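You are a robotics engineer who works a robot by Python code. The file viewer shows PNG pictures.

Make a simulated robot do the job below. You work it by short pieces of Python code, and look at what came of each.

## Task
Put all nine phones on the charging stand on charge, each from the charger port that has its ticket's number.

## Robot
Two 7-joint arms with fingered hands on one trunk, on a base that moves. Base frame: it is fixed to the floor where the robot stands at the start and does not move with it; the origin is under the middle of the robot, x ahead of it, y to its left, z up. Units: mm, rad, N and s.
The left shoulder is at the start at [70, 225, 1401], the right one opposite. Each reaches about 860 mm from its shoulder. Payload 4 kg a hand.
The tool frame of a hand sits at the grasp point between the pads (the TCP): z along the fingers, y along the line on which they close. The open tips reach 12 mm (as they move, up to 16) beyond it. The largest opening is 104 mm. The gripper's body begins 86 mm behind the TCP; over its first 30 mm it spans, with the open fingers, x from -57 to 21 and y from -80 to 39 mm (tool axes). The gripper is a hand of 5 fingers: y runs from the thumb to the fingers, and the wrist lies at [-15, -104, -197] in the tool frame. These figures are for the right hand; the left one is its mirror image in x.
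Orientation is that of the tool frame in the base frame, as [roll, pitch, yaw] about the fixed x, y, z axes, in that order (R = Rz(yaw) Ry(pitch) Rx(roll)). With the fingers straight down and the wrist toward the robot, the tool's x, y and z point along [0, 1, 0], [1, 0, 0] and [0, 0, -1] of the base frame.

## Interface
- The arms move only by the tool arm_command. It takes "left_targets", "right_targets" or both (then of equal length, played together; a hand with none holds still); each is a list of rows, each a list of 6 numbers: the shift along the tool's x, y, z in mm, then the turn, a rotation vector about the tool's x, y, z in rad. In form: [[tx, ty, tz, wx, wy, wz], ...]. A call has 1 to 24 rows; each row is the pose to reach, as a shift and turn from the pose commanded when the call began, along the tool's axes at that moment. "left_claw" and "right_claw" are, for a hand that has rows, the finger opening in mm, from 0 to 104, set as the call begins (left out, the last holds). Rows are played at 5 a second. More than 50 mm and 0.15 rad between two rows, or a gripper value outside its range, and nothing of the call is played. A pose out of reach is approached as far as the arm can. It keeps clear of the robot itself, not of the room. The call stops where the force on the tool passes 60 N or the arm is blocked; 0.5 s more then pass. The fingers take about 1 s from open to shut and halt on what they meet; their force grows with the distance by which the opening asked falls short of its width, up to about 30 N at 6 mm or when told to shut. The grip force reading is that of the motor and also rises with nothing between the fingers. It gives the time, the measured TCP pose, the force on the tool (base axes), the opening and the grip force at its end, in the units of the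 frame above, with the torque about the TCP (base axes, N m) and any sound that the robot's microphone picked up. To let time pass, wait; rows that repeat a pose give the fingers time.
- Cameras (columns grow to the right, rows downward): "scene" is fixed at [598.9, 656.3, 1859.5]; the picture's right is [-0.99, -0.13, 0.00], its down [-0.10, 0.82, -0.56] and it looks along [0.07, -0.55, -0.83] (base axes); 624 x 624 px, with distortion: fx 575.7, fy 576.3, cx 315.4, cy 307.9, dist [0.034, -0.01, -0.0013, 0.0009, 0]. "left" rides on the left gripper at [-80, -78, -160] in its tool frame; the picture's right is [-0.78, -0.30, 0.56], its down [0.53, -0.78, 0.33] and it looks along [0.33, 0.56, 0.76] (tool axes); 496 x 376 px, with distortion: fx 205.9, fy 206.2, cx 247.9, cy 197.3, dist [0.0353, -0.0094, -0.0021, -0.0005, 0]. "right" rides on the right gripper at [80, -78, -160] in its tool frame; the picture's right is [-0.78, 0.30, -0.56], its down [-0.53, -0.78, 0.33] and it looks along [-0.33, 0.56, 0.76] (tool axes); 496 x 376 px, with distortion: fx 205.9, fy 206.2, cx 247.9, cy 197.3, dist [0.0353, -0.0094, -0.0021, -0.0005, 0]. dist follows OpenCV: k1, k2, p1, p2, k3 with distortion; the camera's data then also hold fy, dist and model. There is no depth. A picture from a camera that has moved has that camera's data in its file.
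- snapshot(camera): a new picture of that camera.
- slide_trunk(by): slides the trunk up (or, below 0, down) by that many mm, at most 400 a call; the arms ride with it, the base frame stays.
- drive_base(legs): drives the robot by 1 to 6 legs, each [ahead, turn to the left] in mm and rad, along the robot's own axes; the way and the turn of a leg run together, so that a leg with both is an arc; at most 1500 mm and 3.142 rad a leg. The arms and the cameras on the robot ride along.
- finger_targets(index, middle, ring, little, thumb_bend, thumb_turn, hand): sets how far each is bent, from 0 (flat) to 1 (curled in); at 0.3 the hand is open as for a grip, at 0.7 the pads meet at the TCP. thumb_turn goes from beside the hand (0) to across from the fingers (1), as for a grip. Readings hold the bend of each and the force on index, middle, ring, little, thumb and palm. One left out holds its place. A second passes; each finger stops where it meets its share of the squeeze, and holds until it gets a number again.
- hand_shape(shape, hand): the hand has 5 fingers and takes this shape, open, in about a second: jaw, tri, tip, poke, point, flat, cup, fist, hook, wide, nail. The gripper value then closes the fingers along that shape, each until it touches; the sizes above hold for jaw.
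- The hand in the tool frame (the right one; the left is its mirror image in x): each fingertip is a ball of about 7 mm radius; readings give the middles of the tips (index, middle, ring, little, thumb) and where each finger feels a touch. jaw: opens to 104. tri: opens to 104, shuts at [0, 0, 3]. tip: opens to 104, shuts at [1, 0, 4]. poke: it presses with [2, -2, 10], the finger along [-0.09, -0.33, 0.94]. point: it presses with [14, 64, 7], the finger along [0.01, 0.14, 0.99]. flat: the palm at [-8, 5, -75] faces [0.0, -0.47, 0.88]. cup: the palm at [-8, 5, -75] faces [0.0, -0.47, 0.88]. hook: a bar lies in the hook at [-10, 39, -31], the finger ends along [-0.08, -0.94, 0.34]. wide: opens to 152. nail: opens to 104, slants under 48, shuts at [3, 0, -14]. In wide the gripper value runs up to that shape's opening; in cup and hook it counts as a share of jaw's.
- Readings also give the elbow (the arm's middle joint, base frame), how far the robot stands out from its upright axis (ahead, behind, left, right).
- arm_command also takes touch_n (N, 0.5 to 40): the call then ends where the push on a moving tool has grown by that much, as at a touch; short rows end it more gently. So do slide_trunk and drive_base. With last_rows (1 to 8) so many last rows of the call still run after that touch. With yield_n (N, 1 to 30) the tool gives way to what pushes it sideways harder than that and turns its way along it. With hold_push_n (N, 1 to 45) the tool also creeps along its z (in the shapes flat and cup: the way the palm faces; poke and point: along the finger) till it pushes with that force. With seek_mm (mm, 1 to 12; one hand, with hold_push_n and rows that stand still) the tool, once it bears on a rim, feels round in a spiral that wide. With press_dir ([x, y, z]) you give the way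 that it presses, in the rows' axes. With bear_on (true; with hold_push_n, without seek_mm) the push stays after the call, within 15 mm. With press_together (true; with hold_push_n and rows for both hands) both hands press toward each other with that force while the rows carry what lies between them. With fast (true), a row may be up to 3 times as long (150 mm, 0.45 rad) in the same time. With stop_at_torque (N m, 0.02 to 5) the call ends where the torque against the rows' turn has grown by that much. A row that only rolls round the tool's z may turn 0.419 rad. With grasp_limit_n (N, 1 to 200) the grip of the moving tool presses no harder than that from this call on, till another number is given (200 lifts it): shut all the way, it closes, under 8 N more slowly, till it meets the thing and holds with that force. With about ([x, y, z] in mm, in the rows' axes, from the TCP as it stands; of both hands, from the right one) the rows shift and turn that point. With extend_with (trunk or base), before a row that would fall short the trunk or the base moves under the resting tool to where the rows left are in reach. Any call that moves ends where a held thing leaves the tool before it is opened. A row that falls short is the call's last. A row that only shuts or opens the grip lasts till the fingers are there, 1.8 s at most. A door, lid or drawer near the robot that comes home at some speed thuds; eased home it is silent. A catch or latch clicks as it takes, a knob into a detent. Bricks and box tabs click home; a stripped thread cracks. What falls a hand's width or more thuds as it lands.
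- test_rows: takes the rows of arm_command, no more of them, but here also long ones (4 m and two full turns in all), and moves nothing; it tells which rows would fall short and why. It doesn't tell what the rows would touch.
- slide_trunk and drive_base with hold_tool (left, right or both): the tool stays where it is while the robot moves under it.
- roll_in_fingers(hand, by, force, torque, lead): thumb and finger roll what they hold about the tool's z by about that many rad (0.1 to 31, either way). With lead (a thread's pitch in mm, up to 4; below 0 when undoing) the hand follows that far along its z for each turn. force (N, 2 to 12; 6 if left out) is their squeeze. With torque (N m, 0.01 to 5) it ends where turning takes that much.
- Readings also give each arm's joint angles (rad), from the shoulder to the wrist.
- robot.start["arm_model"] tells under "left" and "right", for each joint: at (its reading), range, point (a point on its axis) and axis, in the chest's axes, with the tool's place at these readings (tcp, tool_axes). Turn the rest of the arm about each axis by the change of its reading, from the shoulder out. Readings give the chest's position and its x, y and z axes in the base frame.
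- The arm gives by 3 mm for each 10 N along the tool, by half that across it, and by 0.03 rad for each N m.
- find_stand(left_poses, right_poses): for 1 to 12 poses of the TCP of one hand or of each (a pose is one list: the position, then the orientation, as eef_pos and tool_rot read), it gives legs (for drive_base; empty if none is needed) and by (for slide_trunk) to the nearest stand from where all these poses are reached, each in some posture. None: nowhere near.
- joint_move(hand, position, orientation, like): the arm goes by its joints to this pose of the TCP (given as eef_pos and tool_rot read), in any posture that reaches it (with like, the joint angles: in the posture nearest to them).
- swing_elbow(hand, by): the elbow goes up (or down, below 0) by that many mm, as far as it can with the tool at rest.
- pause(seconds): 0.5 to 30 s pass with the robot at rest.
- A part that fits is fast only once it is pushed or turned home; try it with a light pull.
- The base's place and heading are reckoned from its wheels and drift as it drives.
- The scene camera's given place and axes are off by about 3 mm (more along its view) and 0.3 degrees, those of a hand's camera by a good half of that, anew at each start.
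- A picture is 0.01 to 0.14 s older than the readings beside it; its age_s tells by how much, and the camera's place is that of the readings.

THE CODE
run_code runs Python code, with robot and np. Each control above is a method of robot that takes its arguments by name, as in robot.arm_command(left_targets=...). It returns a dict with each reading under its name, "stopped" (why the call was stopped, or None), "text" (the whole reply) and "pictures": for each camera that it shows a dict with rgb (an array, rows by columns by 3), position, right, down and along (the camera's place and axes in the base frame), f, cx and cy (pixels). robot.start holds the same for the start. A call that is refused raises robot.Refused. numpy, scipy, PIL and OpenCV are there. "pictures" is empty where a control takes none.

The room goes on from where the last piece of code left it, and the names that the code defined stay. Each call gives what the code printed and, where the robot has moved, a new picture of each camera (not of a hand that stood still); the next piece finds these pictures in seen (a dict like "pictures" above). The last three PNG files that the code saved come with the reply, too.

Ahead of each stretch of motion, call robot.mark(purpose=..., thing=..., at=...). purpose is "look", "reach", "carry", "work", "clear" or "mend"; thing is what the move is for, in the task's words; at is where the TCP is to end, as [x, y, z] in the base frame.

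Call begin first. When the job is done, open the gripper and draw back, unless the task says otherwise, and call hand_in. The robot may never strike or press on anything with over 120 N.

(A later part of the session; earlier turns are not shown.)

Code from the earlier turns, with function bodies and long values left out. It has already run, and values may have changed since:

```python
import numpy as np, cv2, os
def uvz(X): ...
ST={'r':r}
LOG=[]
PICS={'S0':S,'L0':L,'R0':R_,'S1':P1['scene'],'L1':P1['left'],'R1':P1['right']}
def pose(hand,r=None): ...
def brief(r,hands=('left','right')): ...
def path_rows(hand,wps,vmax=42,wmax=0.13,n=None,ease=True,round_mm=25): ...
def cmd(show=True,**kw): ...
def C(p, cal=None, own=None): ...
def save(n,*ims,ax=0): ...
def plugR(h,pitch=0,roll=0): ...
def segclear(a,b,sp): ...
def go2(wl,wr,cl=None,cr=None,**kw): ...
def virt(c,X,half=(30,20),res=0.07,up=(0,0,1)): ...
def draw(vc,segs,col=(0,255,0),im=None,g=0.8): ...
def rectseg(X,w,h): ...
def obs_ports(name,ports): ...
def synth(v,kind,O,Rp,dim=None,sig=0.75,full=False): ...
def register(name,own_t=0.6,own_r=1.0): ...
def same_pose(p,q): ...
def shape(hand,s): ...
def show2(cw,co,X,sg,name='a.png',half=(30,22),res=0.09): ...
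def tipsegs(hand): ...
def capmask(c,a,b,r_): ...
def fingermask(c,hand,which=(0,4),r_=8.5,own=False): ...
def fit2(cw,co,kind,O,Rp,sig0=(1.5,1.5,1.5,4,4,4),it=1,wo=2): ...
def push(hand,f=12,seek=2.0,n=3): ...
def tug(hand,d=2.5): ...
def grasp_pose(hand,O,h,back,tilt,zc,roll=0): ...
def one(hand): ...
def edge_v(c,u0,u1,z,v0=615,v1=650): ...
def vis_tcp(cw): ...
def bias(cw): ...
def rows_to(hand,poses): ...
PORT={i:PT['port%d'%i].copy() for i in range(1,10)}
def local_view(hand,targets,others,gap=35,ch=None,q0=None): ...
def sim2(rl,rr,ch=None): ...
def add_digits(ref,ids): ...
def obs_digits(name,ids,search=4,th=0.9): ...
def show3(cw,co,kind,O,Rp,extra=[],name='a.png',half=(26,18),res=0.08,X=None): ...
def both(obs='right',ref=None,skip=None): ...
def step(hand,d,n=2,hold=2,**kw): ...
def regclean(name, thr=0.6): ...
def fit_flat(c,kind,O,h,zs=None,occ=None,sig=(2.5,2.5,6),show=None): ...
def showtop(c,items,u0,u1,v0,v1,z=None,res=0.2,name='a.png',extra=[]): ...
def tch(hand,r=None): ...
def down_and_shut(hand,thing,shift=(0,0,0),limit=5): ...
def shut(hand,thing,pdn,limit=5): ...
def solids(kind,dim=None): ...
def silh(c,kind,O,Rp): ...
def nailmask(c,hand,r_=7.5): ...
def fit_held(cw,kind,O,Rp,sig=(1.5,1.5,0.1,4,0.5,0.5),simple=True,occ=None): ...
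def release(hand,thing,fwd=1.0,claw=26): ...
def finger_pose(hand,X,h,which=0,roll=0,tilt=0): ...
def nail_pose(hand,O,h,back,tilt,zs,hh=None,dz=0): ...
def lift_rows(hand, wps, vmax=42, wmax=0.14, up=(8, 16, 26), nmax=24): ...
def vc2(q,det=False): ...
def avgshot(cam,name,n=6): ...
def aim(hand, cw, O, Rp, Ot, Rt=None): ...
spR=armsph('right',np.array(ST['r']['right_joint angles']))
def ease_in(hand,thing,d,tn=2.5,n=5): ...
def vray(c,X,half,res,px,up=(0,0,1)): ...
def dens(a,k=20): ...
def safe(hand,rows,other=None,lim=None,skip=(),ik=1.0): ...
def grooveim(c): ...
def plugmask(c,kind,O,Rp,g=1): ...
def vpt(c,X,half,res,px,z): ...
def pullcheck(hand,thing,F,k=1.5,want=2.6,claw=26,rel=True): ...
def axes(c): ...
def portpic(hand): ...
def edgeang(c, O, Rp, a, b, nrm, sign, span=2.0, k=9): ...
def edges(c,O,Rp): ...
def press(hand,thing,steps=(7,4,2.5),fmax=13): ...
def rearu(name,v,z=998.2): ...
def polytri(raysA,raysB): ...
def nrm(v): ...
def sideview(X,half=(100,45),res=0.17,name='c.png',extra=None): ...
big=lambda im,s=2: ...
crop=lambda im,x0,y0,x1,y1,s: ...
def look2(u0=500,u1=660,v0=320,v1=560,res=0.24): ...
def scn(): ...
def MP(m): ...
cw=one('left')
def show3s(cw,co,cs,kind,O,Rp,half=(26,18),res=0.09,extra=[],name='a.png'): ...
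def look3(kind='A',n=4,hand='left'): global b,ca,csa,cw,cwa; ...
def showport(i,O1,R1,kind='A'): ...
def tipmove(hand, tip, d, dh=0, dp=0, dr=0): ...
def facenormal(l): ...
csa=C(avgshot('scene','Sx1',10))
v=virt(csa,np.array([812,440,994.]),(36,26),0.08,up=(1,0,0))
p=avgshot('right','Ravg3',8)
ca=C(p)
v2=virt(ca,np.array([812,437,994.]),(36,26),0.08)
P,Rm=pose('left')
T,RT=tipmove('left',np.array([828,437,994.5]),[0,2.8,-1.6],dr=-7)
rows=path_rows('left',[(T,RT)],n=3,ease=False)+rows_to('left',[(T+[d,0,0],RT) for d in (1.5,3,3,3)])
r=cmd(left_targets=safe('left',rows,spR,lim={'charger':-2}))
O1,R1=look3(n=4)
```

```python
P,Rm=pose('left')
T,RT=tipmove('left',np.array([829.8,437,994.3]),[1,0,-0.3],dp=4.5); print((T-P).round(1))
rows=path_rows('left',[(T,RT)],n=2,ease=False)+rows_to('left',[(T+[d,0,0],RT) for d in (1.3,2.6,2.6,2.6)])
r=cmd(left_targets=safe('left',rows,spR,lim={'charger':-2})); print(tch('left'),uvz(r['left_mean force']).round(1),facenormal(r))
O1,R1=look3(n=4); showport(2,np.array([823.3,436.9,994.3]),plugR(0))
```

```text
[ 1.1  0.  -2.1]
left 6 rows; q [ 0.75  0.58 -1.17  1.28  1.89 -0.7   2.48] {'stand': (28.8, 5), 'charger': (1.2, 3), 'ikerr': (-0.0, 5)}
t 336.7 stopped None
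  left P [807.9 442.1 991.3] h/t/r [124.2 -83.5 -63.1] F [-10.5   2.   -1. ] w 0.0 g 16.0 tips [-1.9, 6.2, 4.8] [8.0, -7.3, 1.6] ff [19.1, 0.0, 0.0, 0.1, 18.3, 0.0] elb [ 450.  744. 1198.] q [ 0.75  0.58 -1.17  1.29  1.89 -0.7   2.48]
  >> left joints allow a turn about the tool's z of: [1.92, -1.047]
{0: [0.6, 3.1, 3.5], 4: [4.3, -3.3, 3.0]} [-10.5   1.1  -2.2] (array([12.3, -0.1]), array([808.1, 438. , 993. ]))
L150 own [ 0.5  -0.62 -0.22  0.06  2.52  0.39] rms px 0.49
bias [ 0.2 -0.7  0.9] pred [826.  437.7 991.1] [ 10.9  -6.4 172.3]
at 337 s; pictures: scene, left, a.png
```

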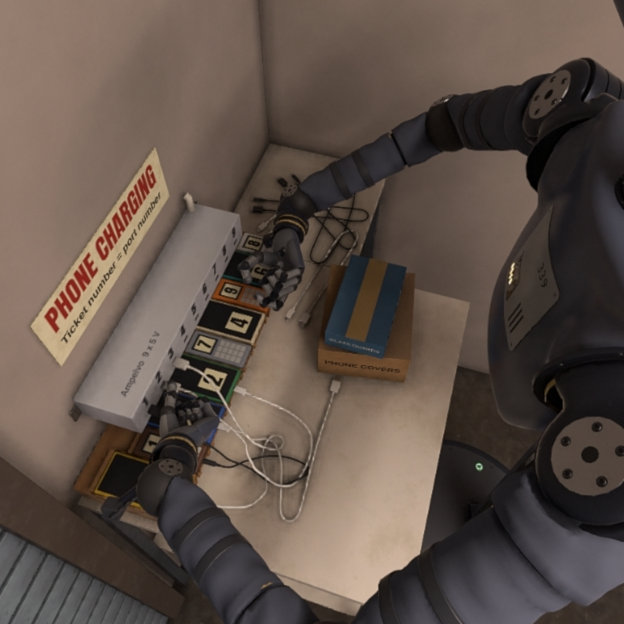

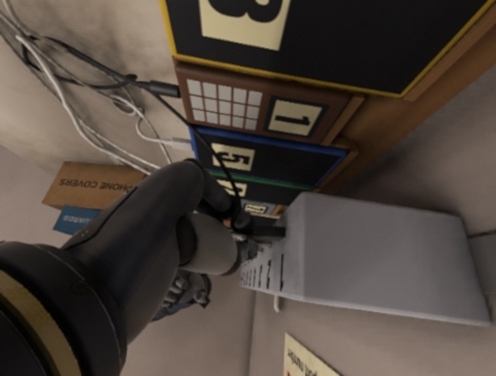

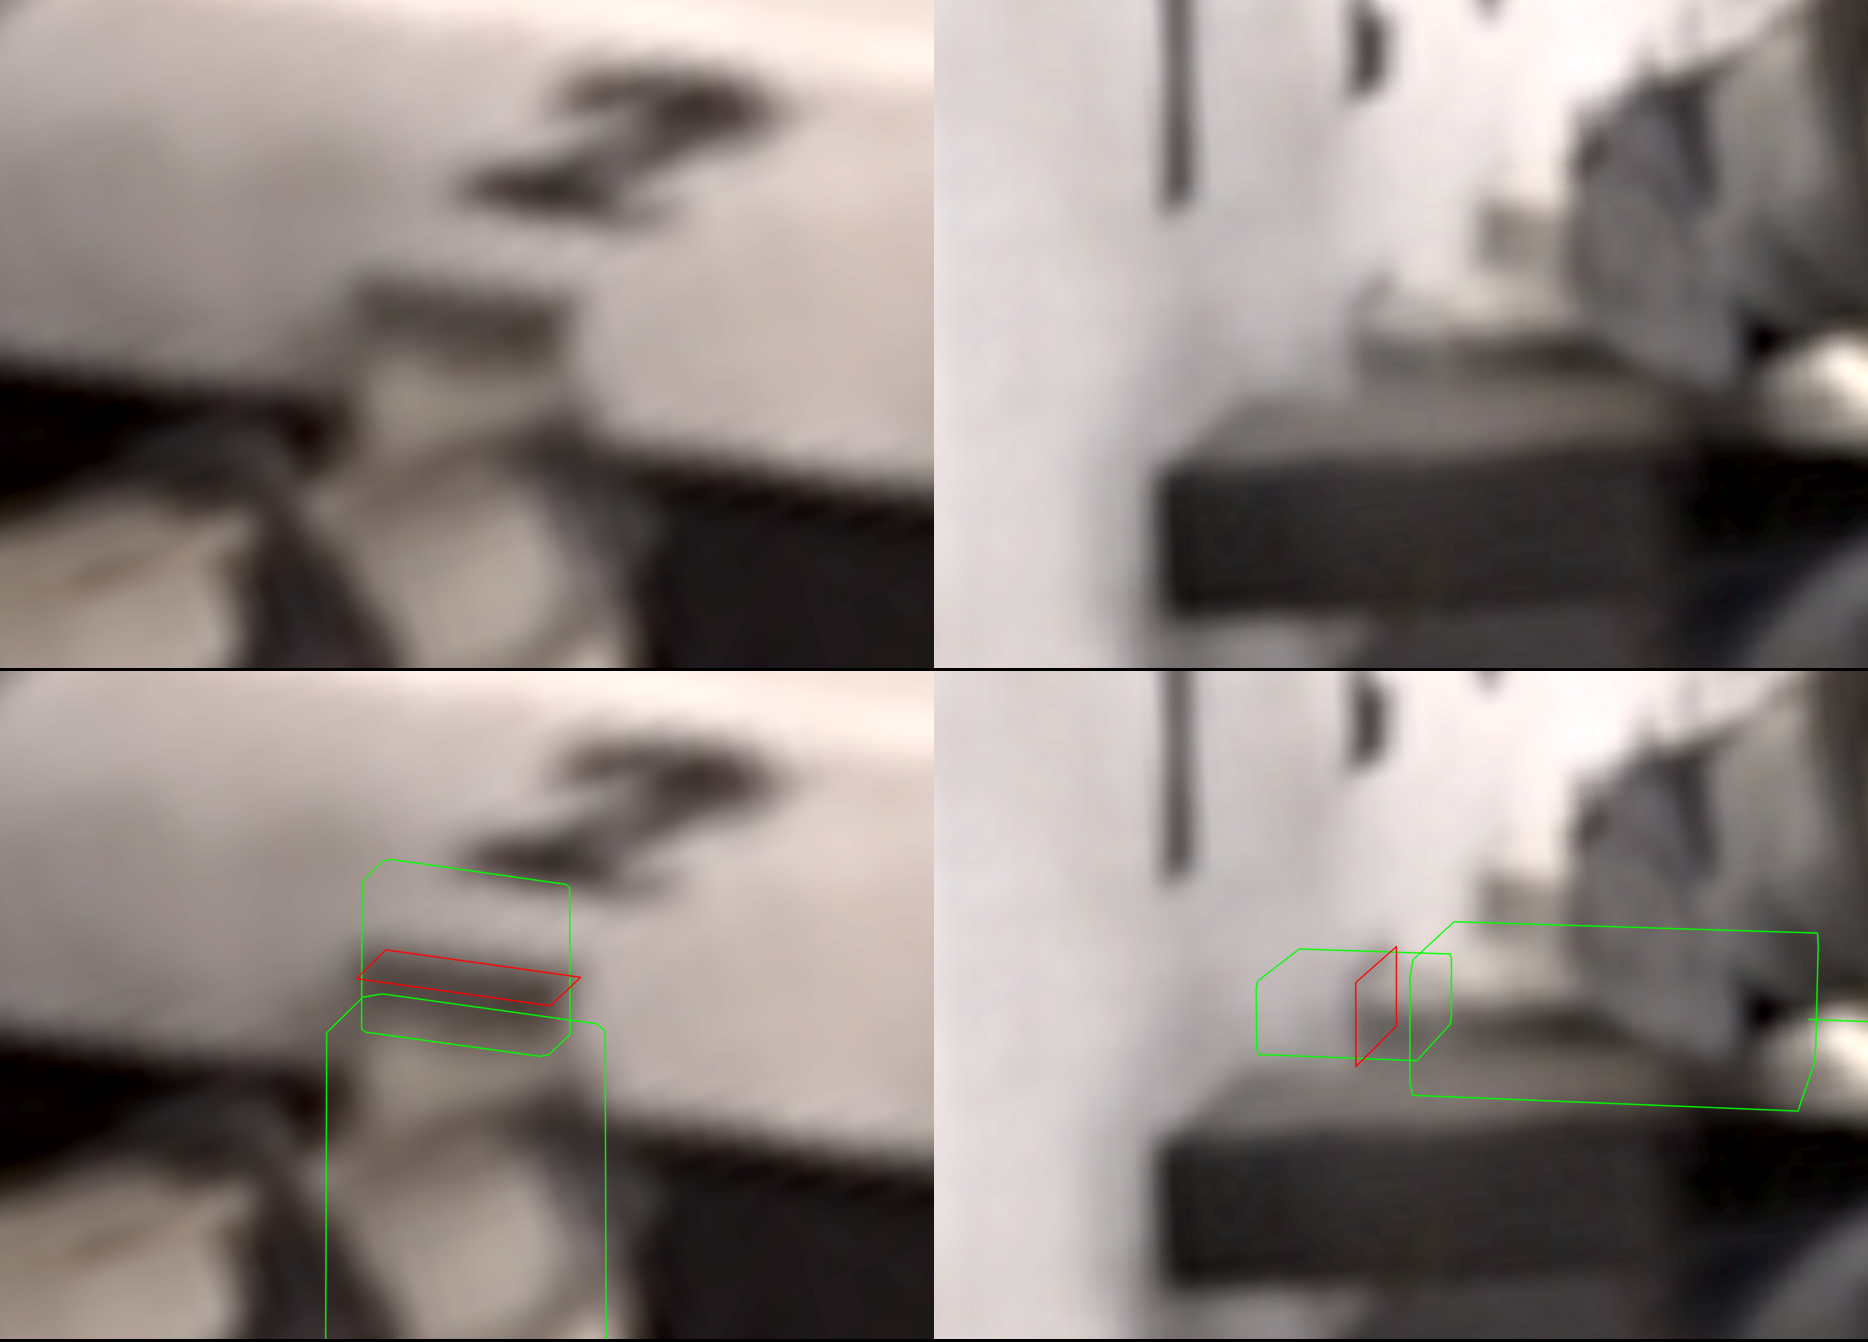

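```python
r,F,heard=step('left',[2.5,0,1.0],n=2,hold=3); print(r['left_fingertips'][0],r['left_fingertips'][4],r['left_grip_force'],r['left_finger forces'],facenormal(r))
O1,R1=look3(n=4); showport(2,np.array([823.3,436.9,994.3]),plugR(0))
```

```text
P [809.8 441.7 991.3] F [-13.3   1.5  -2.9] w 0.0 ff 20.4 touch [0.0, 4.1, 4.4] [4.5, -2.5, 3.0] [] None
[-1.2, 7.4, 5.5] [8.0, -7.3, 1.6] 16.5 [20.4, 0.0, 0.0, 0.1, 19.1, 0.0] (array([10. , -4.3]), array([809.8, 437. , 992.6]))
L151 own [-0.39 -0.73 -0.67  0.34  2.17  0.09] rms px 0.49
bias [ 1.5 -1.2  0.2] pred [826.5 437.8 991.7] [ 10.6  -6.6 172.3]
at 338 s; pictures: scene, a.png
```

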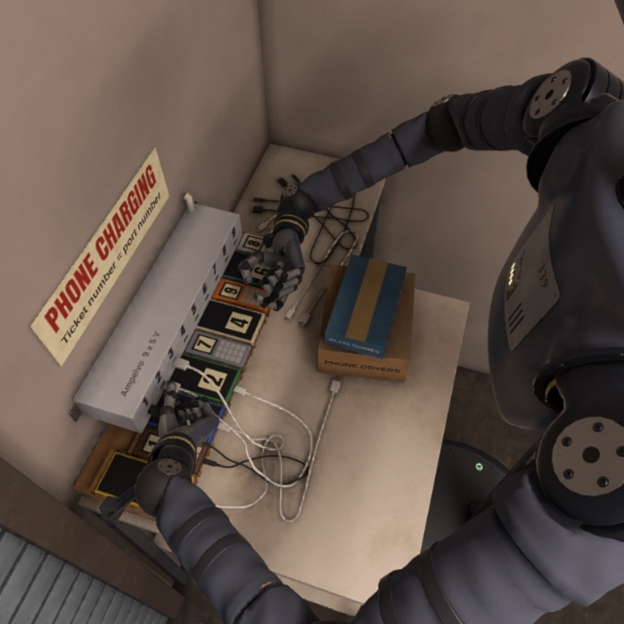

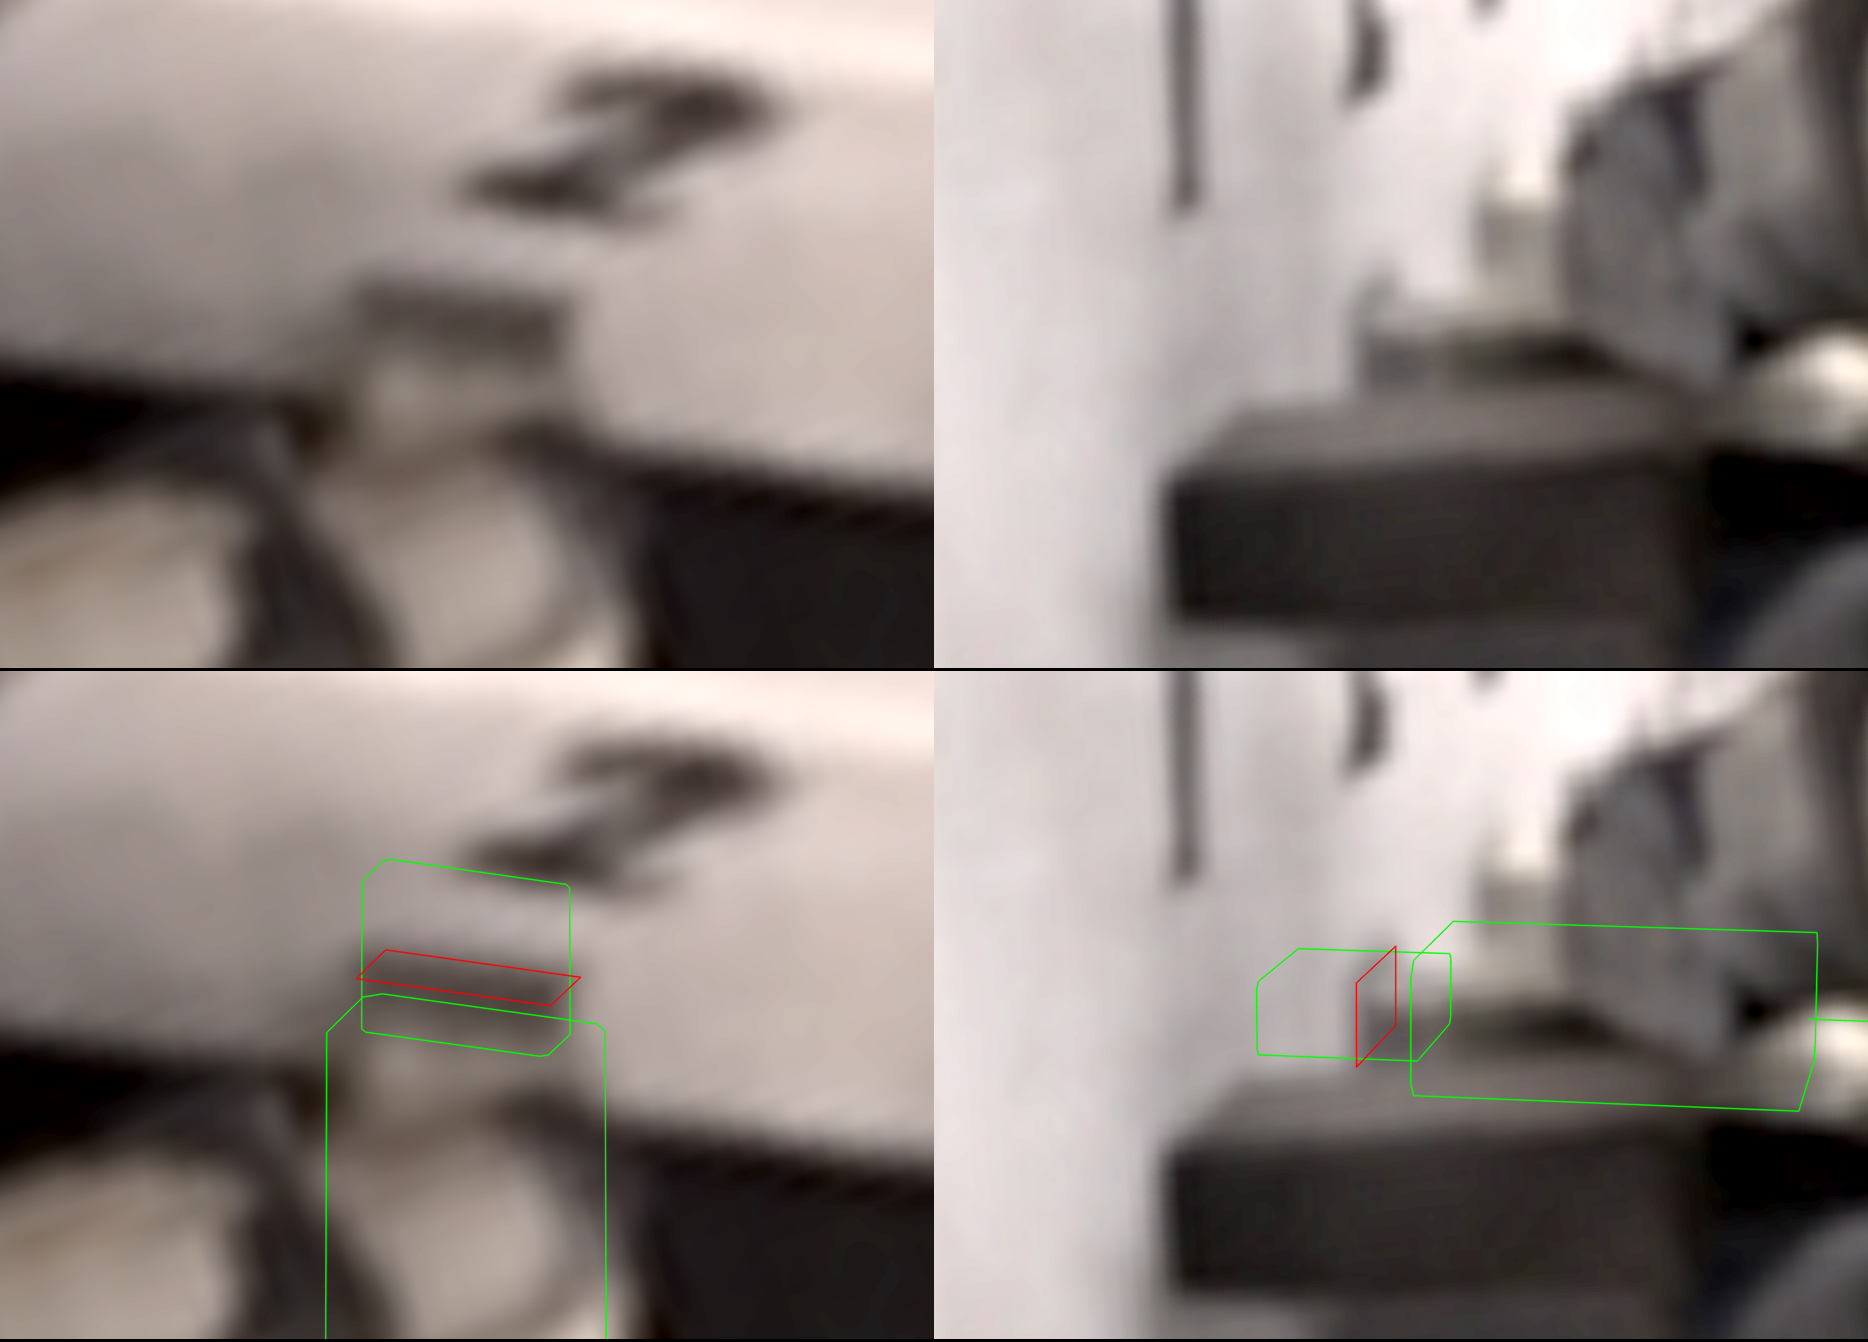

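```python
r,F,heard=step('left',[2.2,0.5,-0.3],n=2,hold=3); print(r['left_fingertips'][0],r['left_fingertips'][4],r['left_grip_force'],r['left_finger forces'],facenormal(r),r['left_wrist_torque'])
O1,R1=look3(n=4); showport(2,np.array([823.3,436.9,994.3]),plugR(0))
```

```text
P [810.2 442.7 991.5] F [-15.8   1.9  -1.8] w 0.0 ff 19.6 touch [0.8, 4.6, 3.1] [5.4, -2.4, 2.8] [] None
[-1.2, 7.4, 5.5] [8.0, -7.3, 1.6] 16.0 [19.6, 0.0, 0.0, 0.0, 20.1, 0.0] (array([10. , -4.3]), array([810.2, 438. , 992.8])) [-0.05, 0.01, -0.06]
L152 own [-0.26 -0.52 -0.22  0.3   1.83  0.32] rms px 0.63
bias [ 1.1 -0.3  0.6] pred [827.3 437.8 991.5] [ 10.5  -6.6 172.3]
at 339 s; pictures: scene, a.png
```

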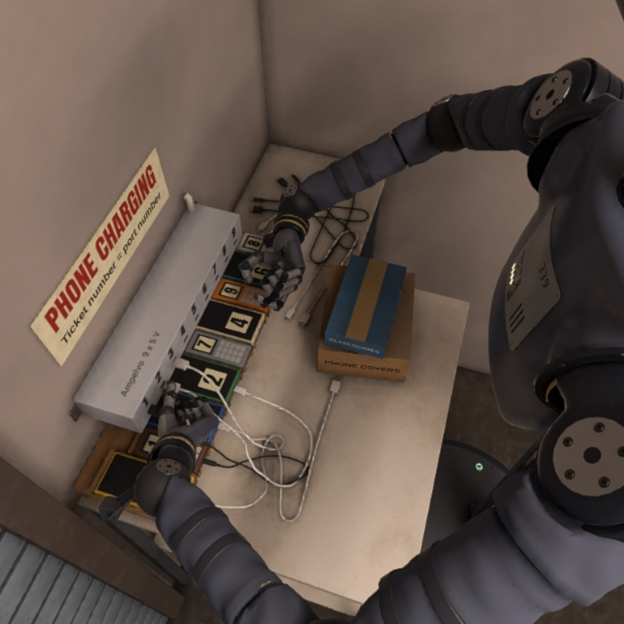

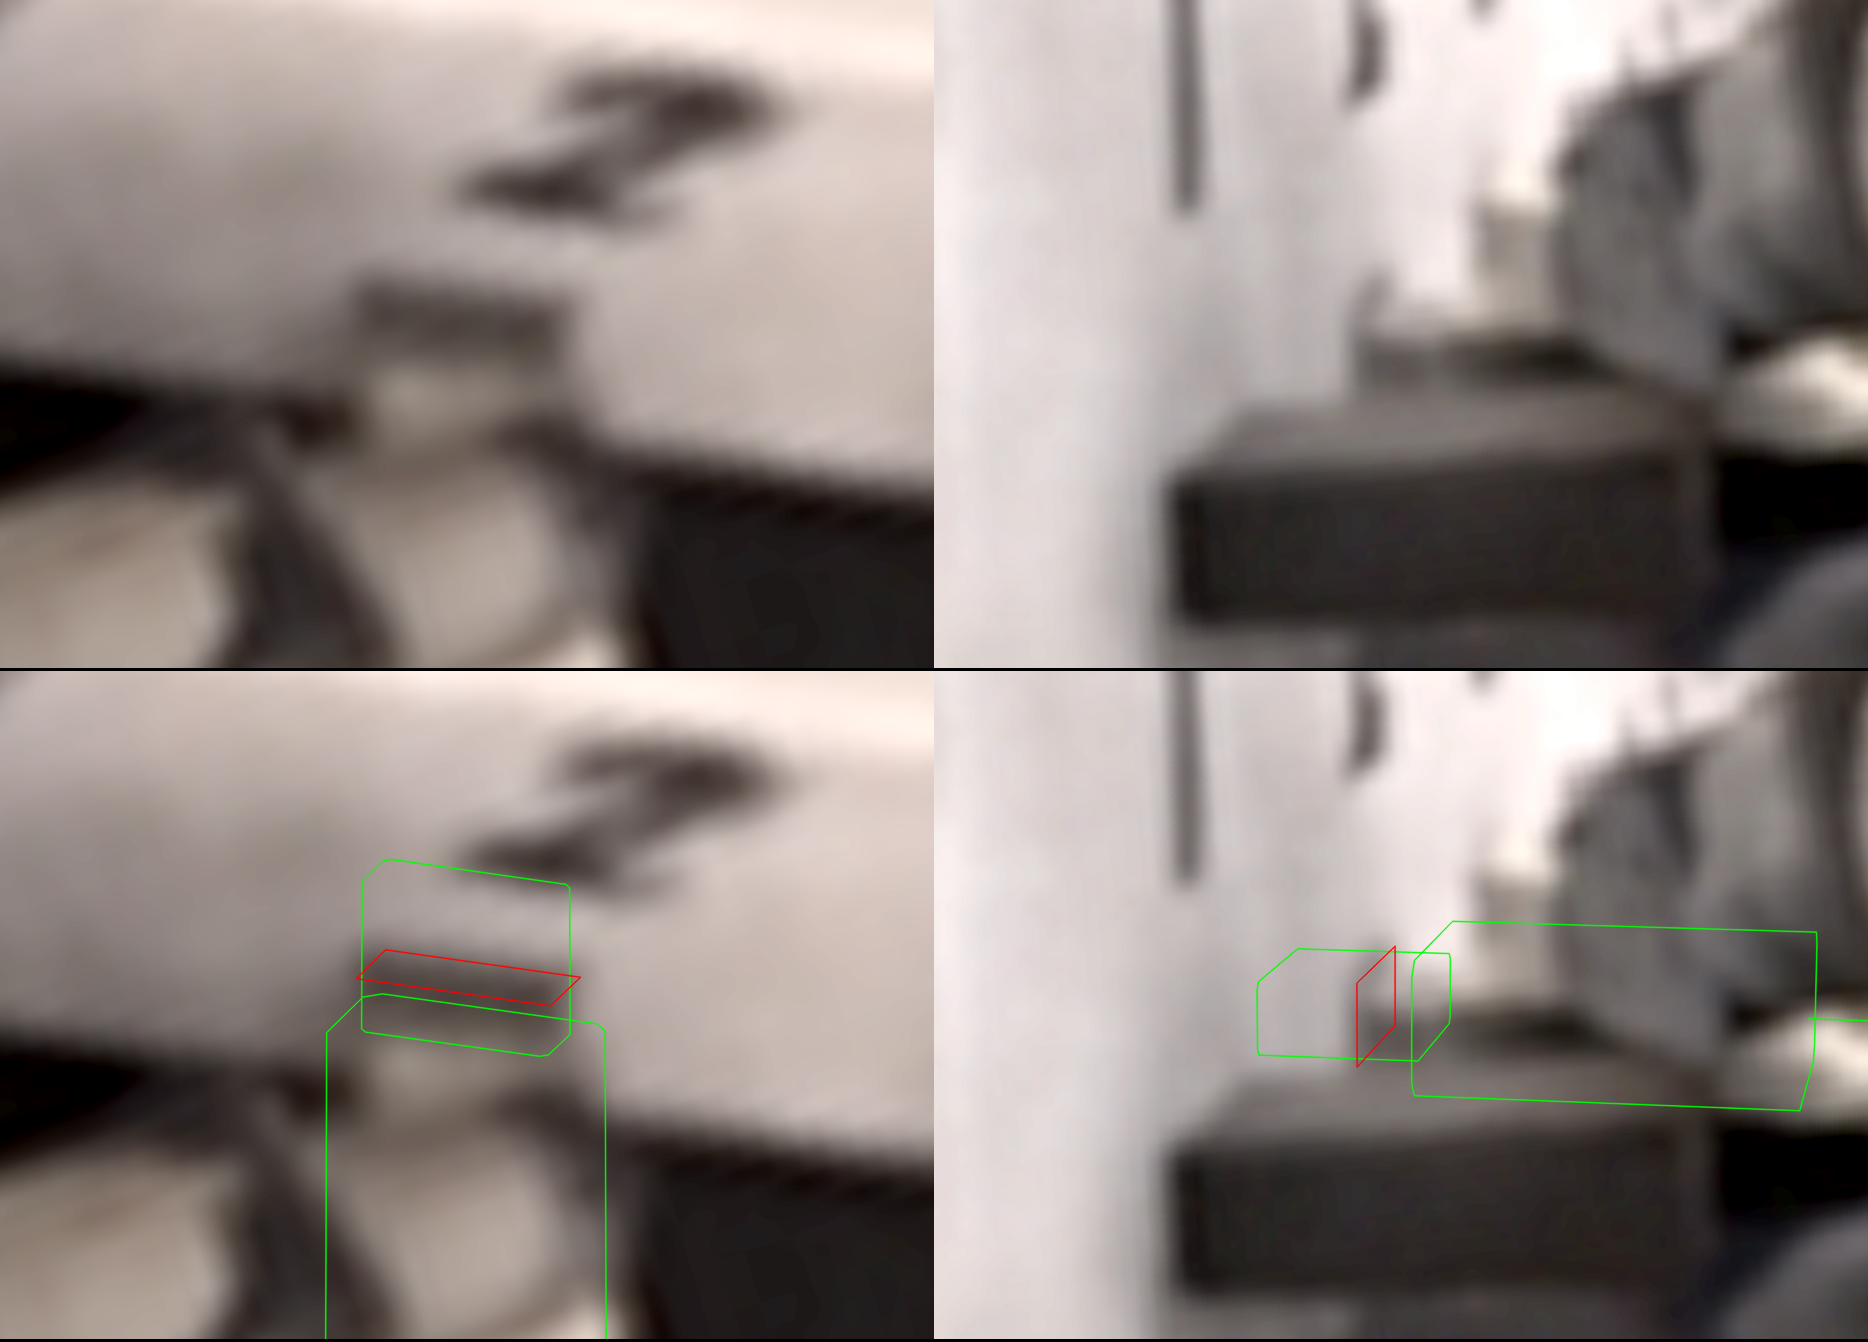

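```python
r,F,heard=step('left',[-0.3,0,2.4],n=2,hold=3); print(r['left_fingertips'][0],r['left_fingertips'][4],r['left_grip_force'],r['left_finger forces'],facenormal(r),r['left_wrist_torque'])
O1,R1=look3(n=4); showport(2,np.array([823.3,436.9,994.3]),plugR(0))
```

```text
P [809.7 441.7 992.9] F [-15.3   1.8  -3.3] w 0.0 ff 21.0 touch [1.6, 3.9, 5.1] [4.6, -1.8, 3.0] [] None
[-1.2, 7.4, 5.5] [7.9, -5.7, 2.0] 15.6 [21.0, 0.0, 0.0, 0.1, 19.0, 0.1] (array([11.9, -2.2]), array([809.5, 436.6, 993.4])) [0.04, 0.06, -0.06]
L153 own [ 0.34 -0.75 -0.57  0.78  3.46  0.47] rms px 0.52
bias [-0.  -1.5  1. ] pred [827.9 438.1 992.4] [ 10.6  -6.6 172.5]
at 340 s; pictures: scene, a.png
```

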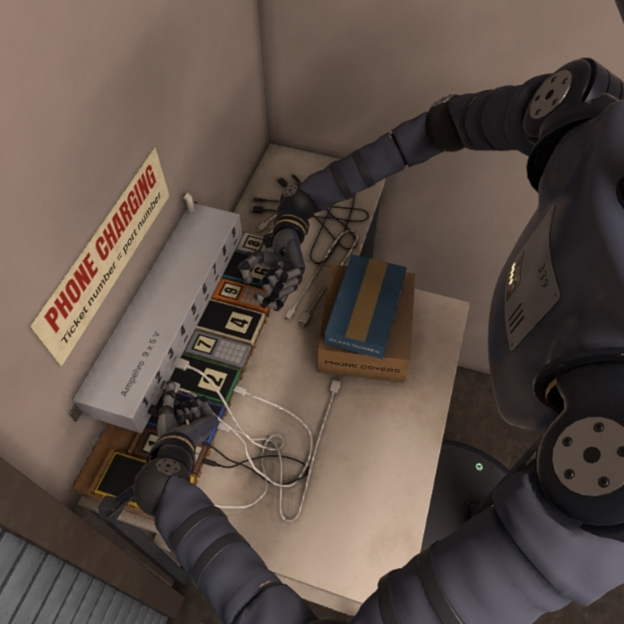

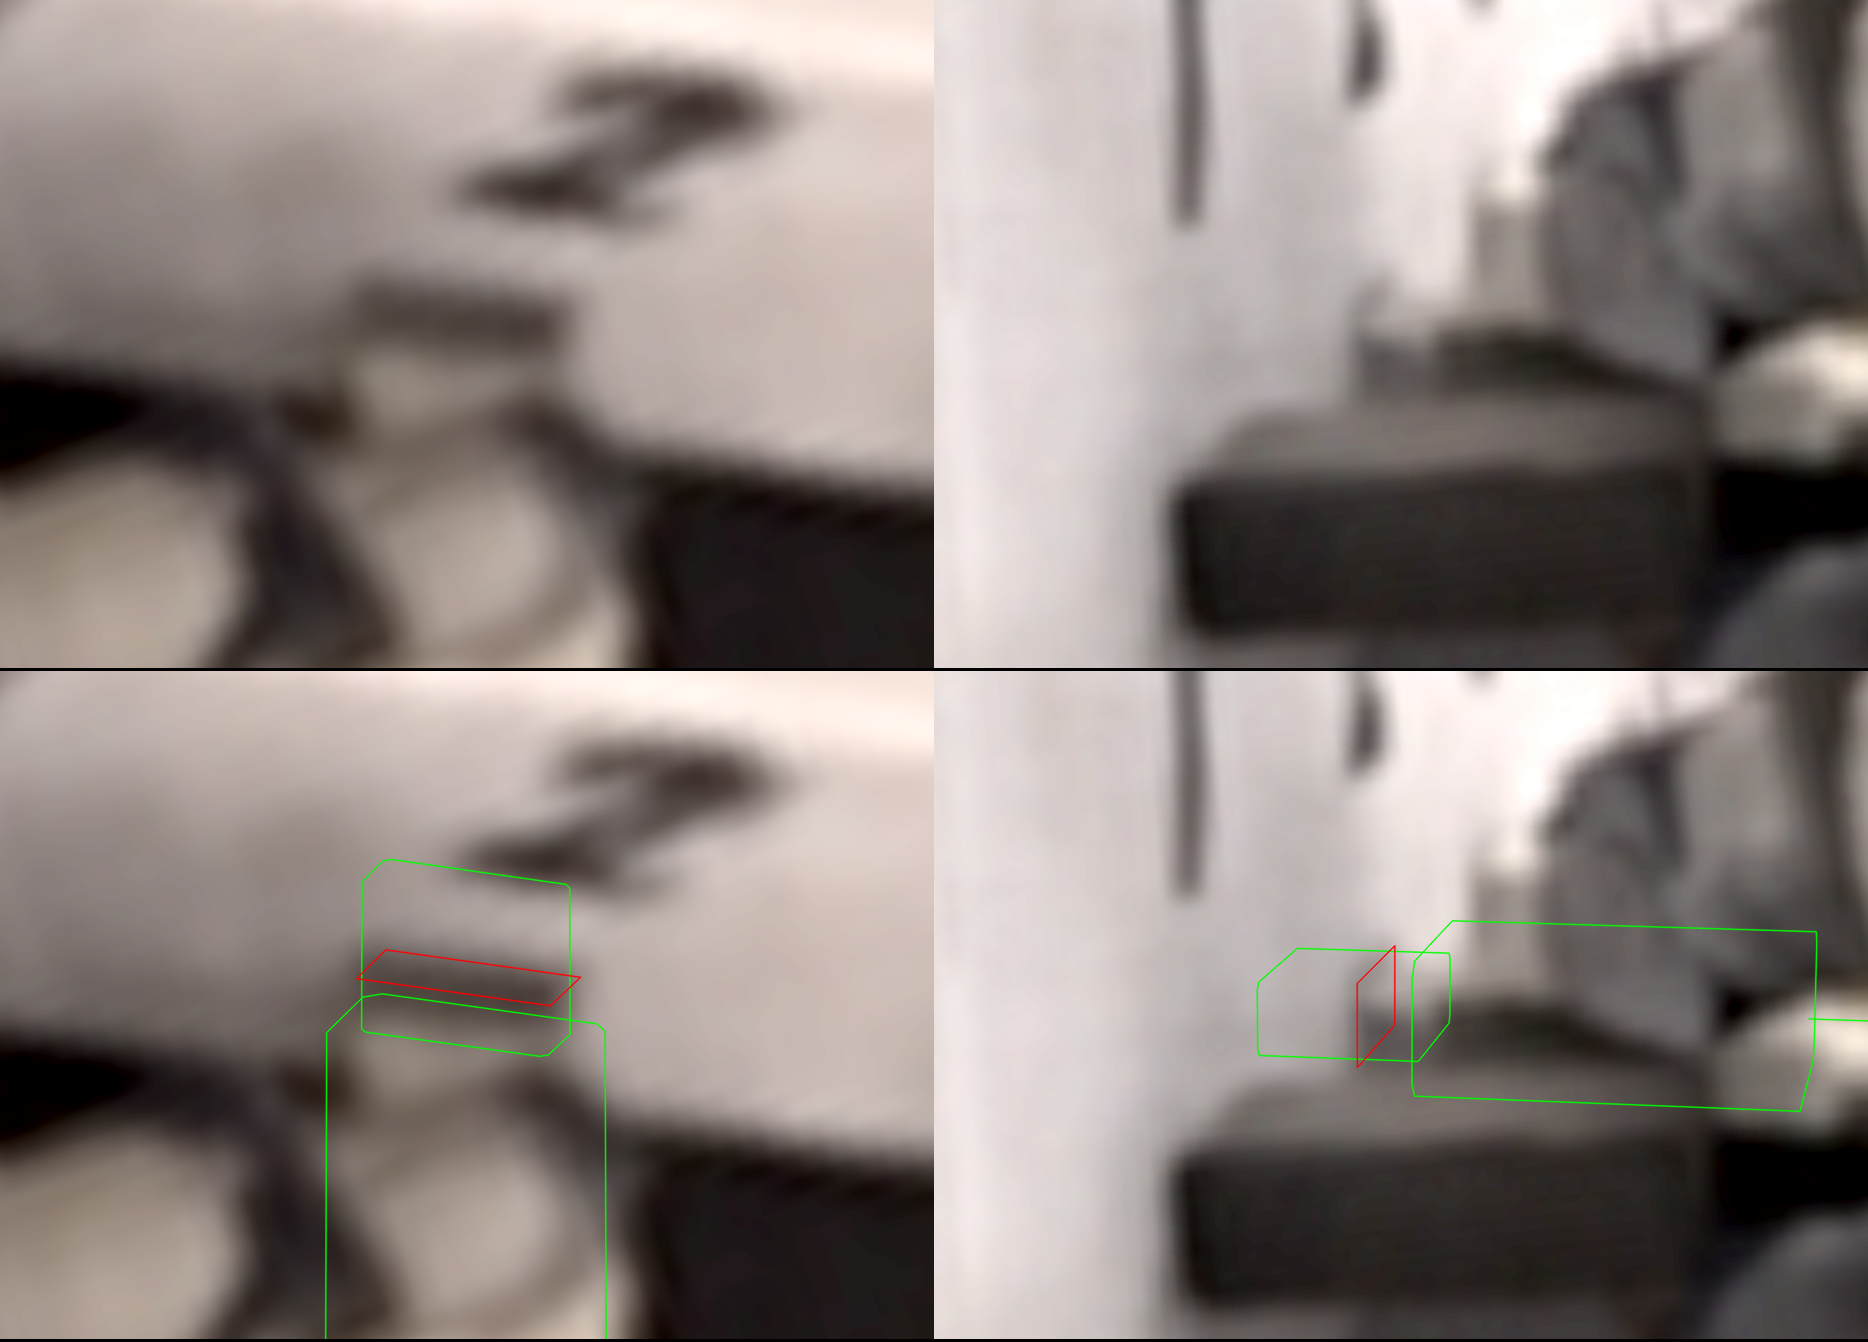

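```python
csa=C(avgshot('scene','Sx1',12)); v=virt(csa,np.array([808,428,994.]),(56,36),0.08,up=(1,0,0))
O1=np.array([822.3,436.9,994.4]); R1=plugR(0)
save('a.png',draw(v,[]),draw(v,silh(csa,'A',np.array(PORT[3])+[-1.5,0.3,0],plugR(-4)),(0,255,255),draw(v,tipsegs('left'),(255,0,0),draw(v,silh(csa,'A',O1,R1)))))
pw=avgshot('left','Lx2',8); pw['own']=PICS[cw['name']]['own']; cwa=C(pw)
v=virt(cwa,np.array([800,460,985.]),(50,36),0.08); save('b.png',draw(v,[],g=0.55))
r=robot.pause(seconds=1.0); print(uvz(r['left_mean force']),r['left_wrist_torque'],[x for x in r['text'].split('\n') if 'heard' in x])
```

```text
[-13.95   1.7   -3.63] [0.03, 0.05, -0.05] ['heard: snap']
at 341 s; pictures: scene, a.png, b.png
```

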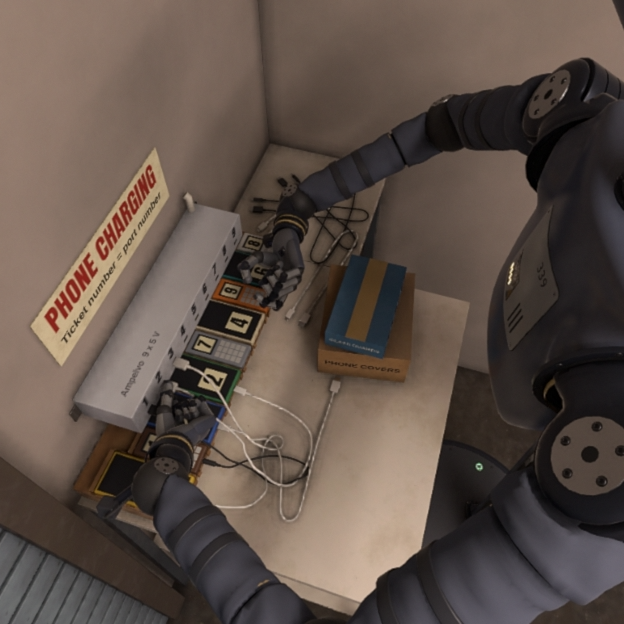

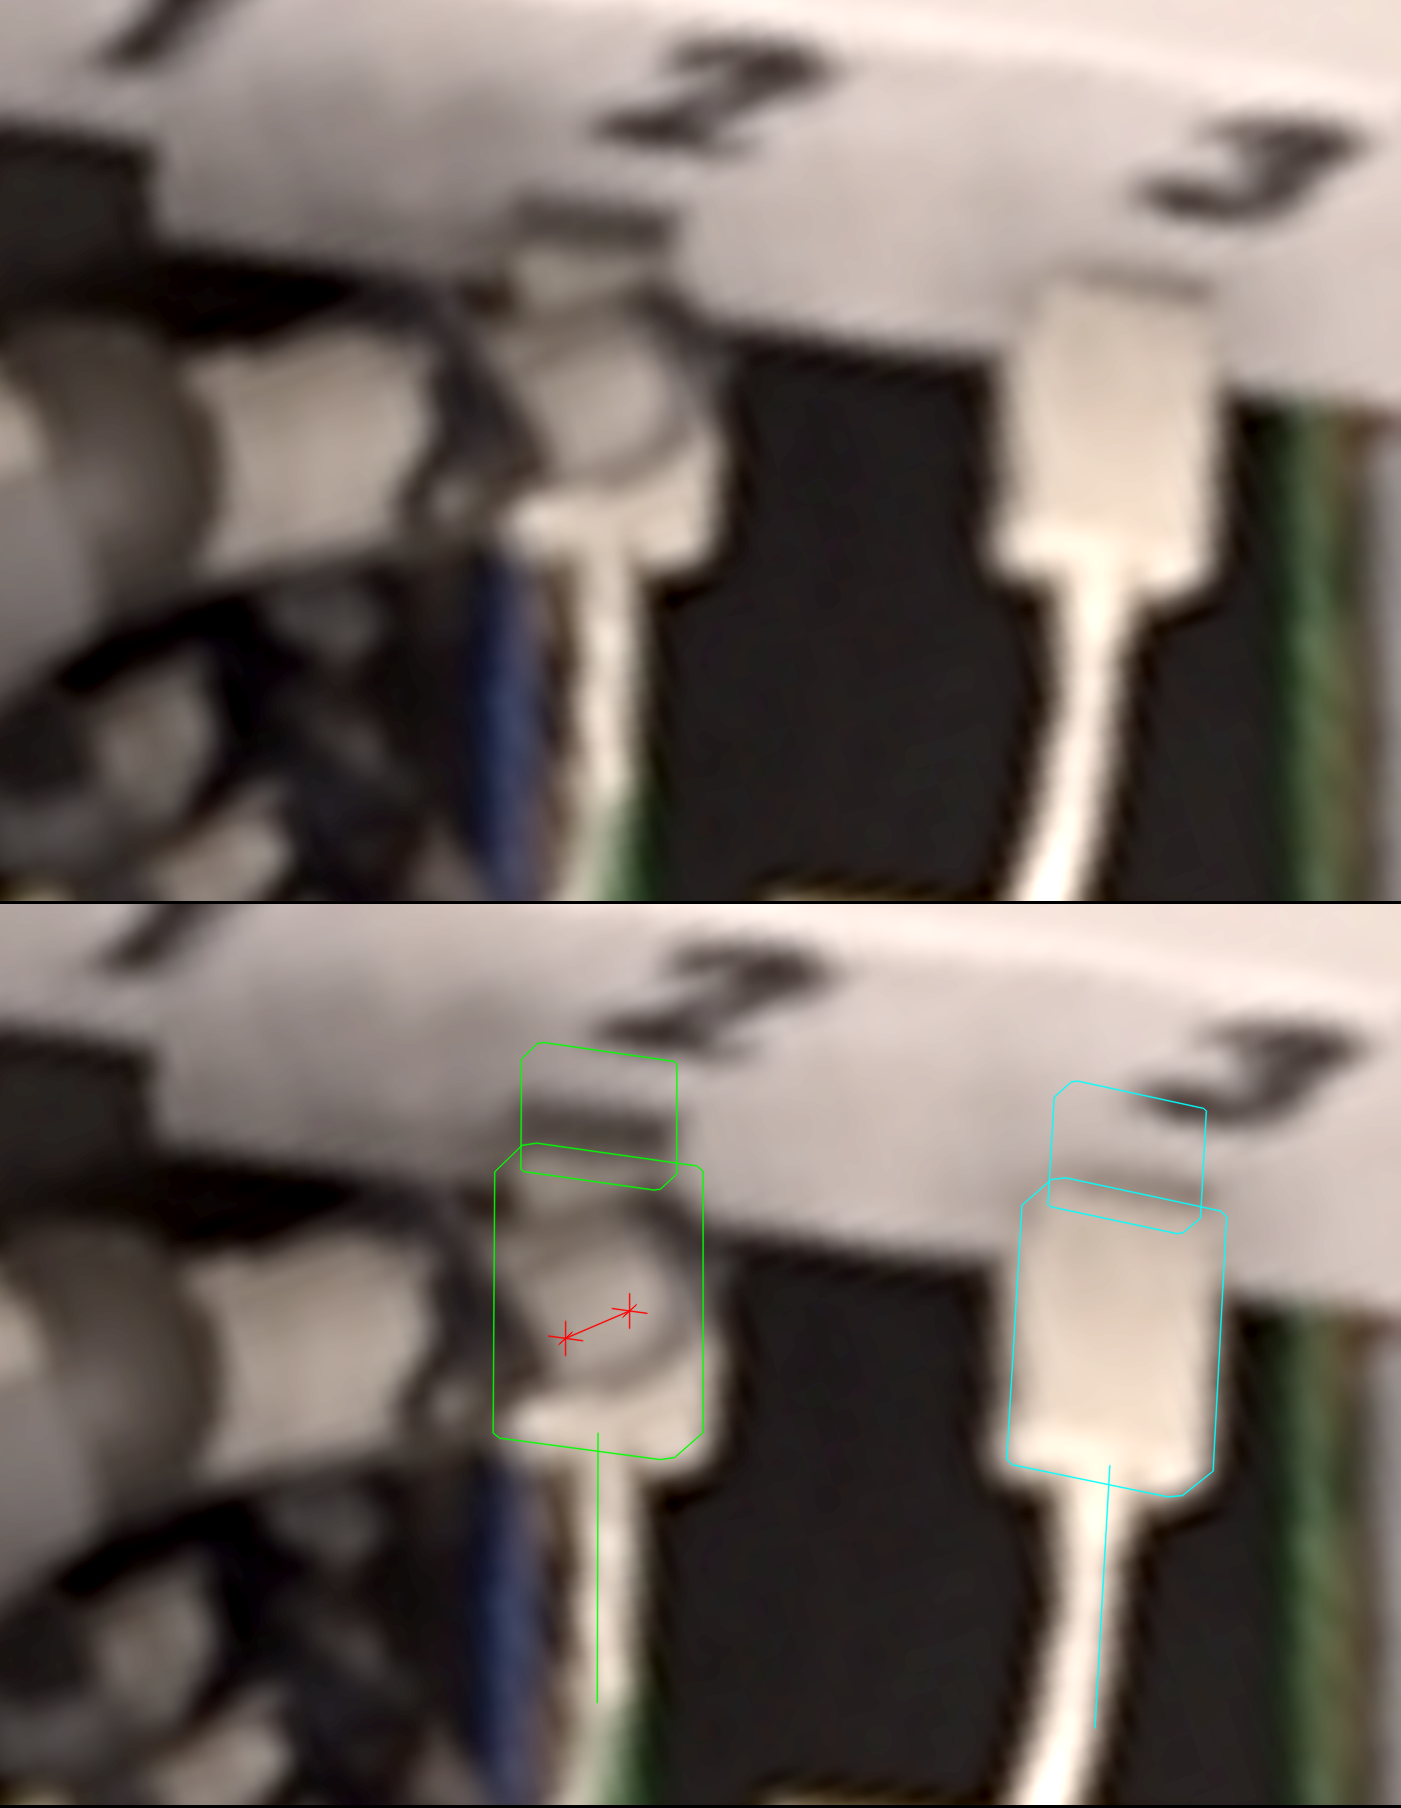

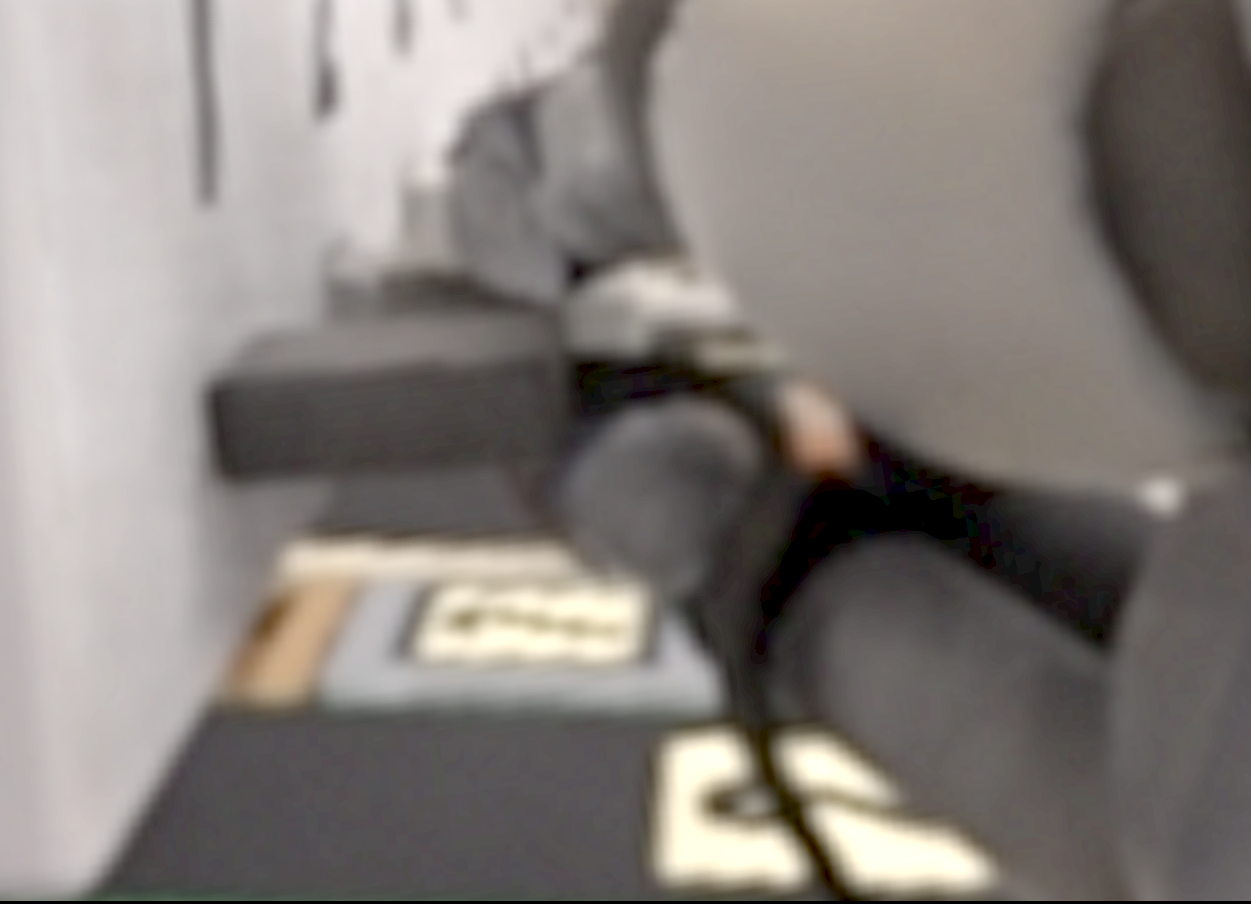

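```python
ST['r']=r; brief(r,['left'])
O1,R1=look3(n=4); showport(2,np.array([825.3,436.9,994.3]),plugR(0))
```

```text
t 341.0 stopped None
  left P [813.8 442.6 993.9] h/t/r [123.6 -83.1 -63. ] F [-10.3   1.3  -3.9] w 0.0 g 15.7 tips [-2.1, 7.2, 4.7] [7.2, -6.9, 1.7] ff [23.0, 0.0, 0.0, 0.0, 20.3, 0.0] elb [ 452.  742. 1200.] q [ 0.76  0.57 -1.17  1.27  1.89 -0.72  2.48]
  >> heard: snap
L154 own [-0.62 -1.16 -0.5   0.62  1.08  0.57] rms px 0.32
bias [ 1.2 -1.1  1.2] pred [830.8 438.5 993.4] [ 10.7  -6.5 172.5]
at 341 s; pictures: a.png
```

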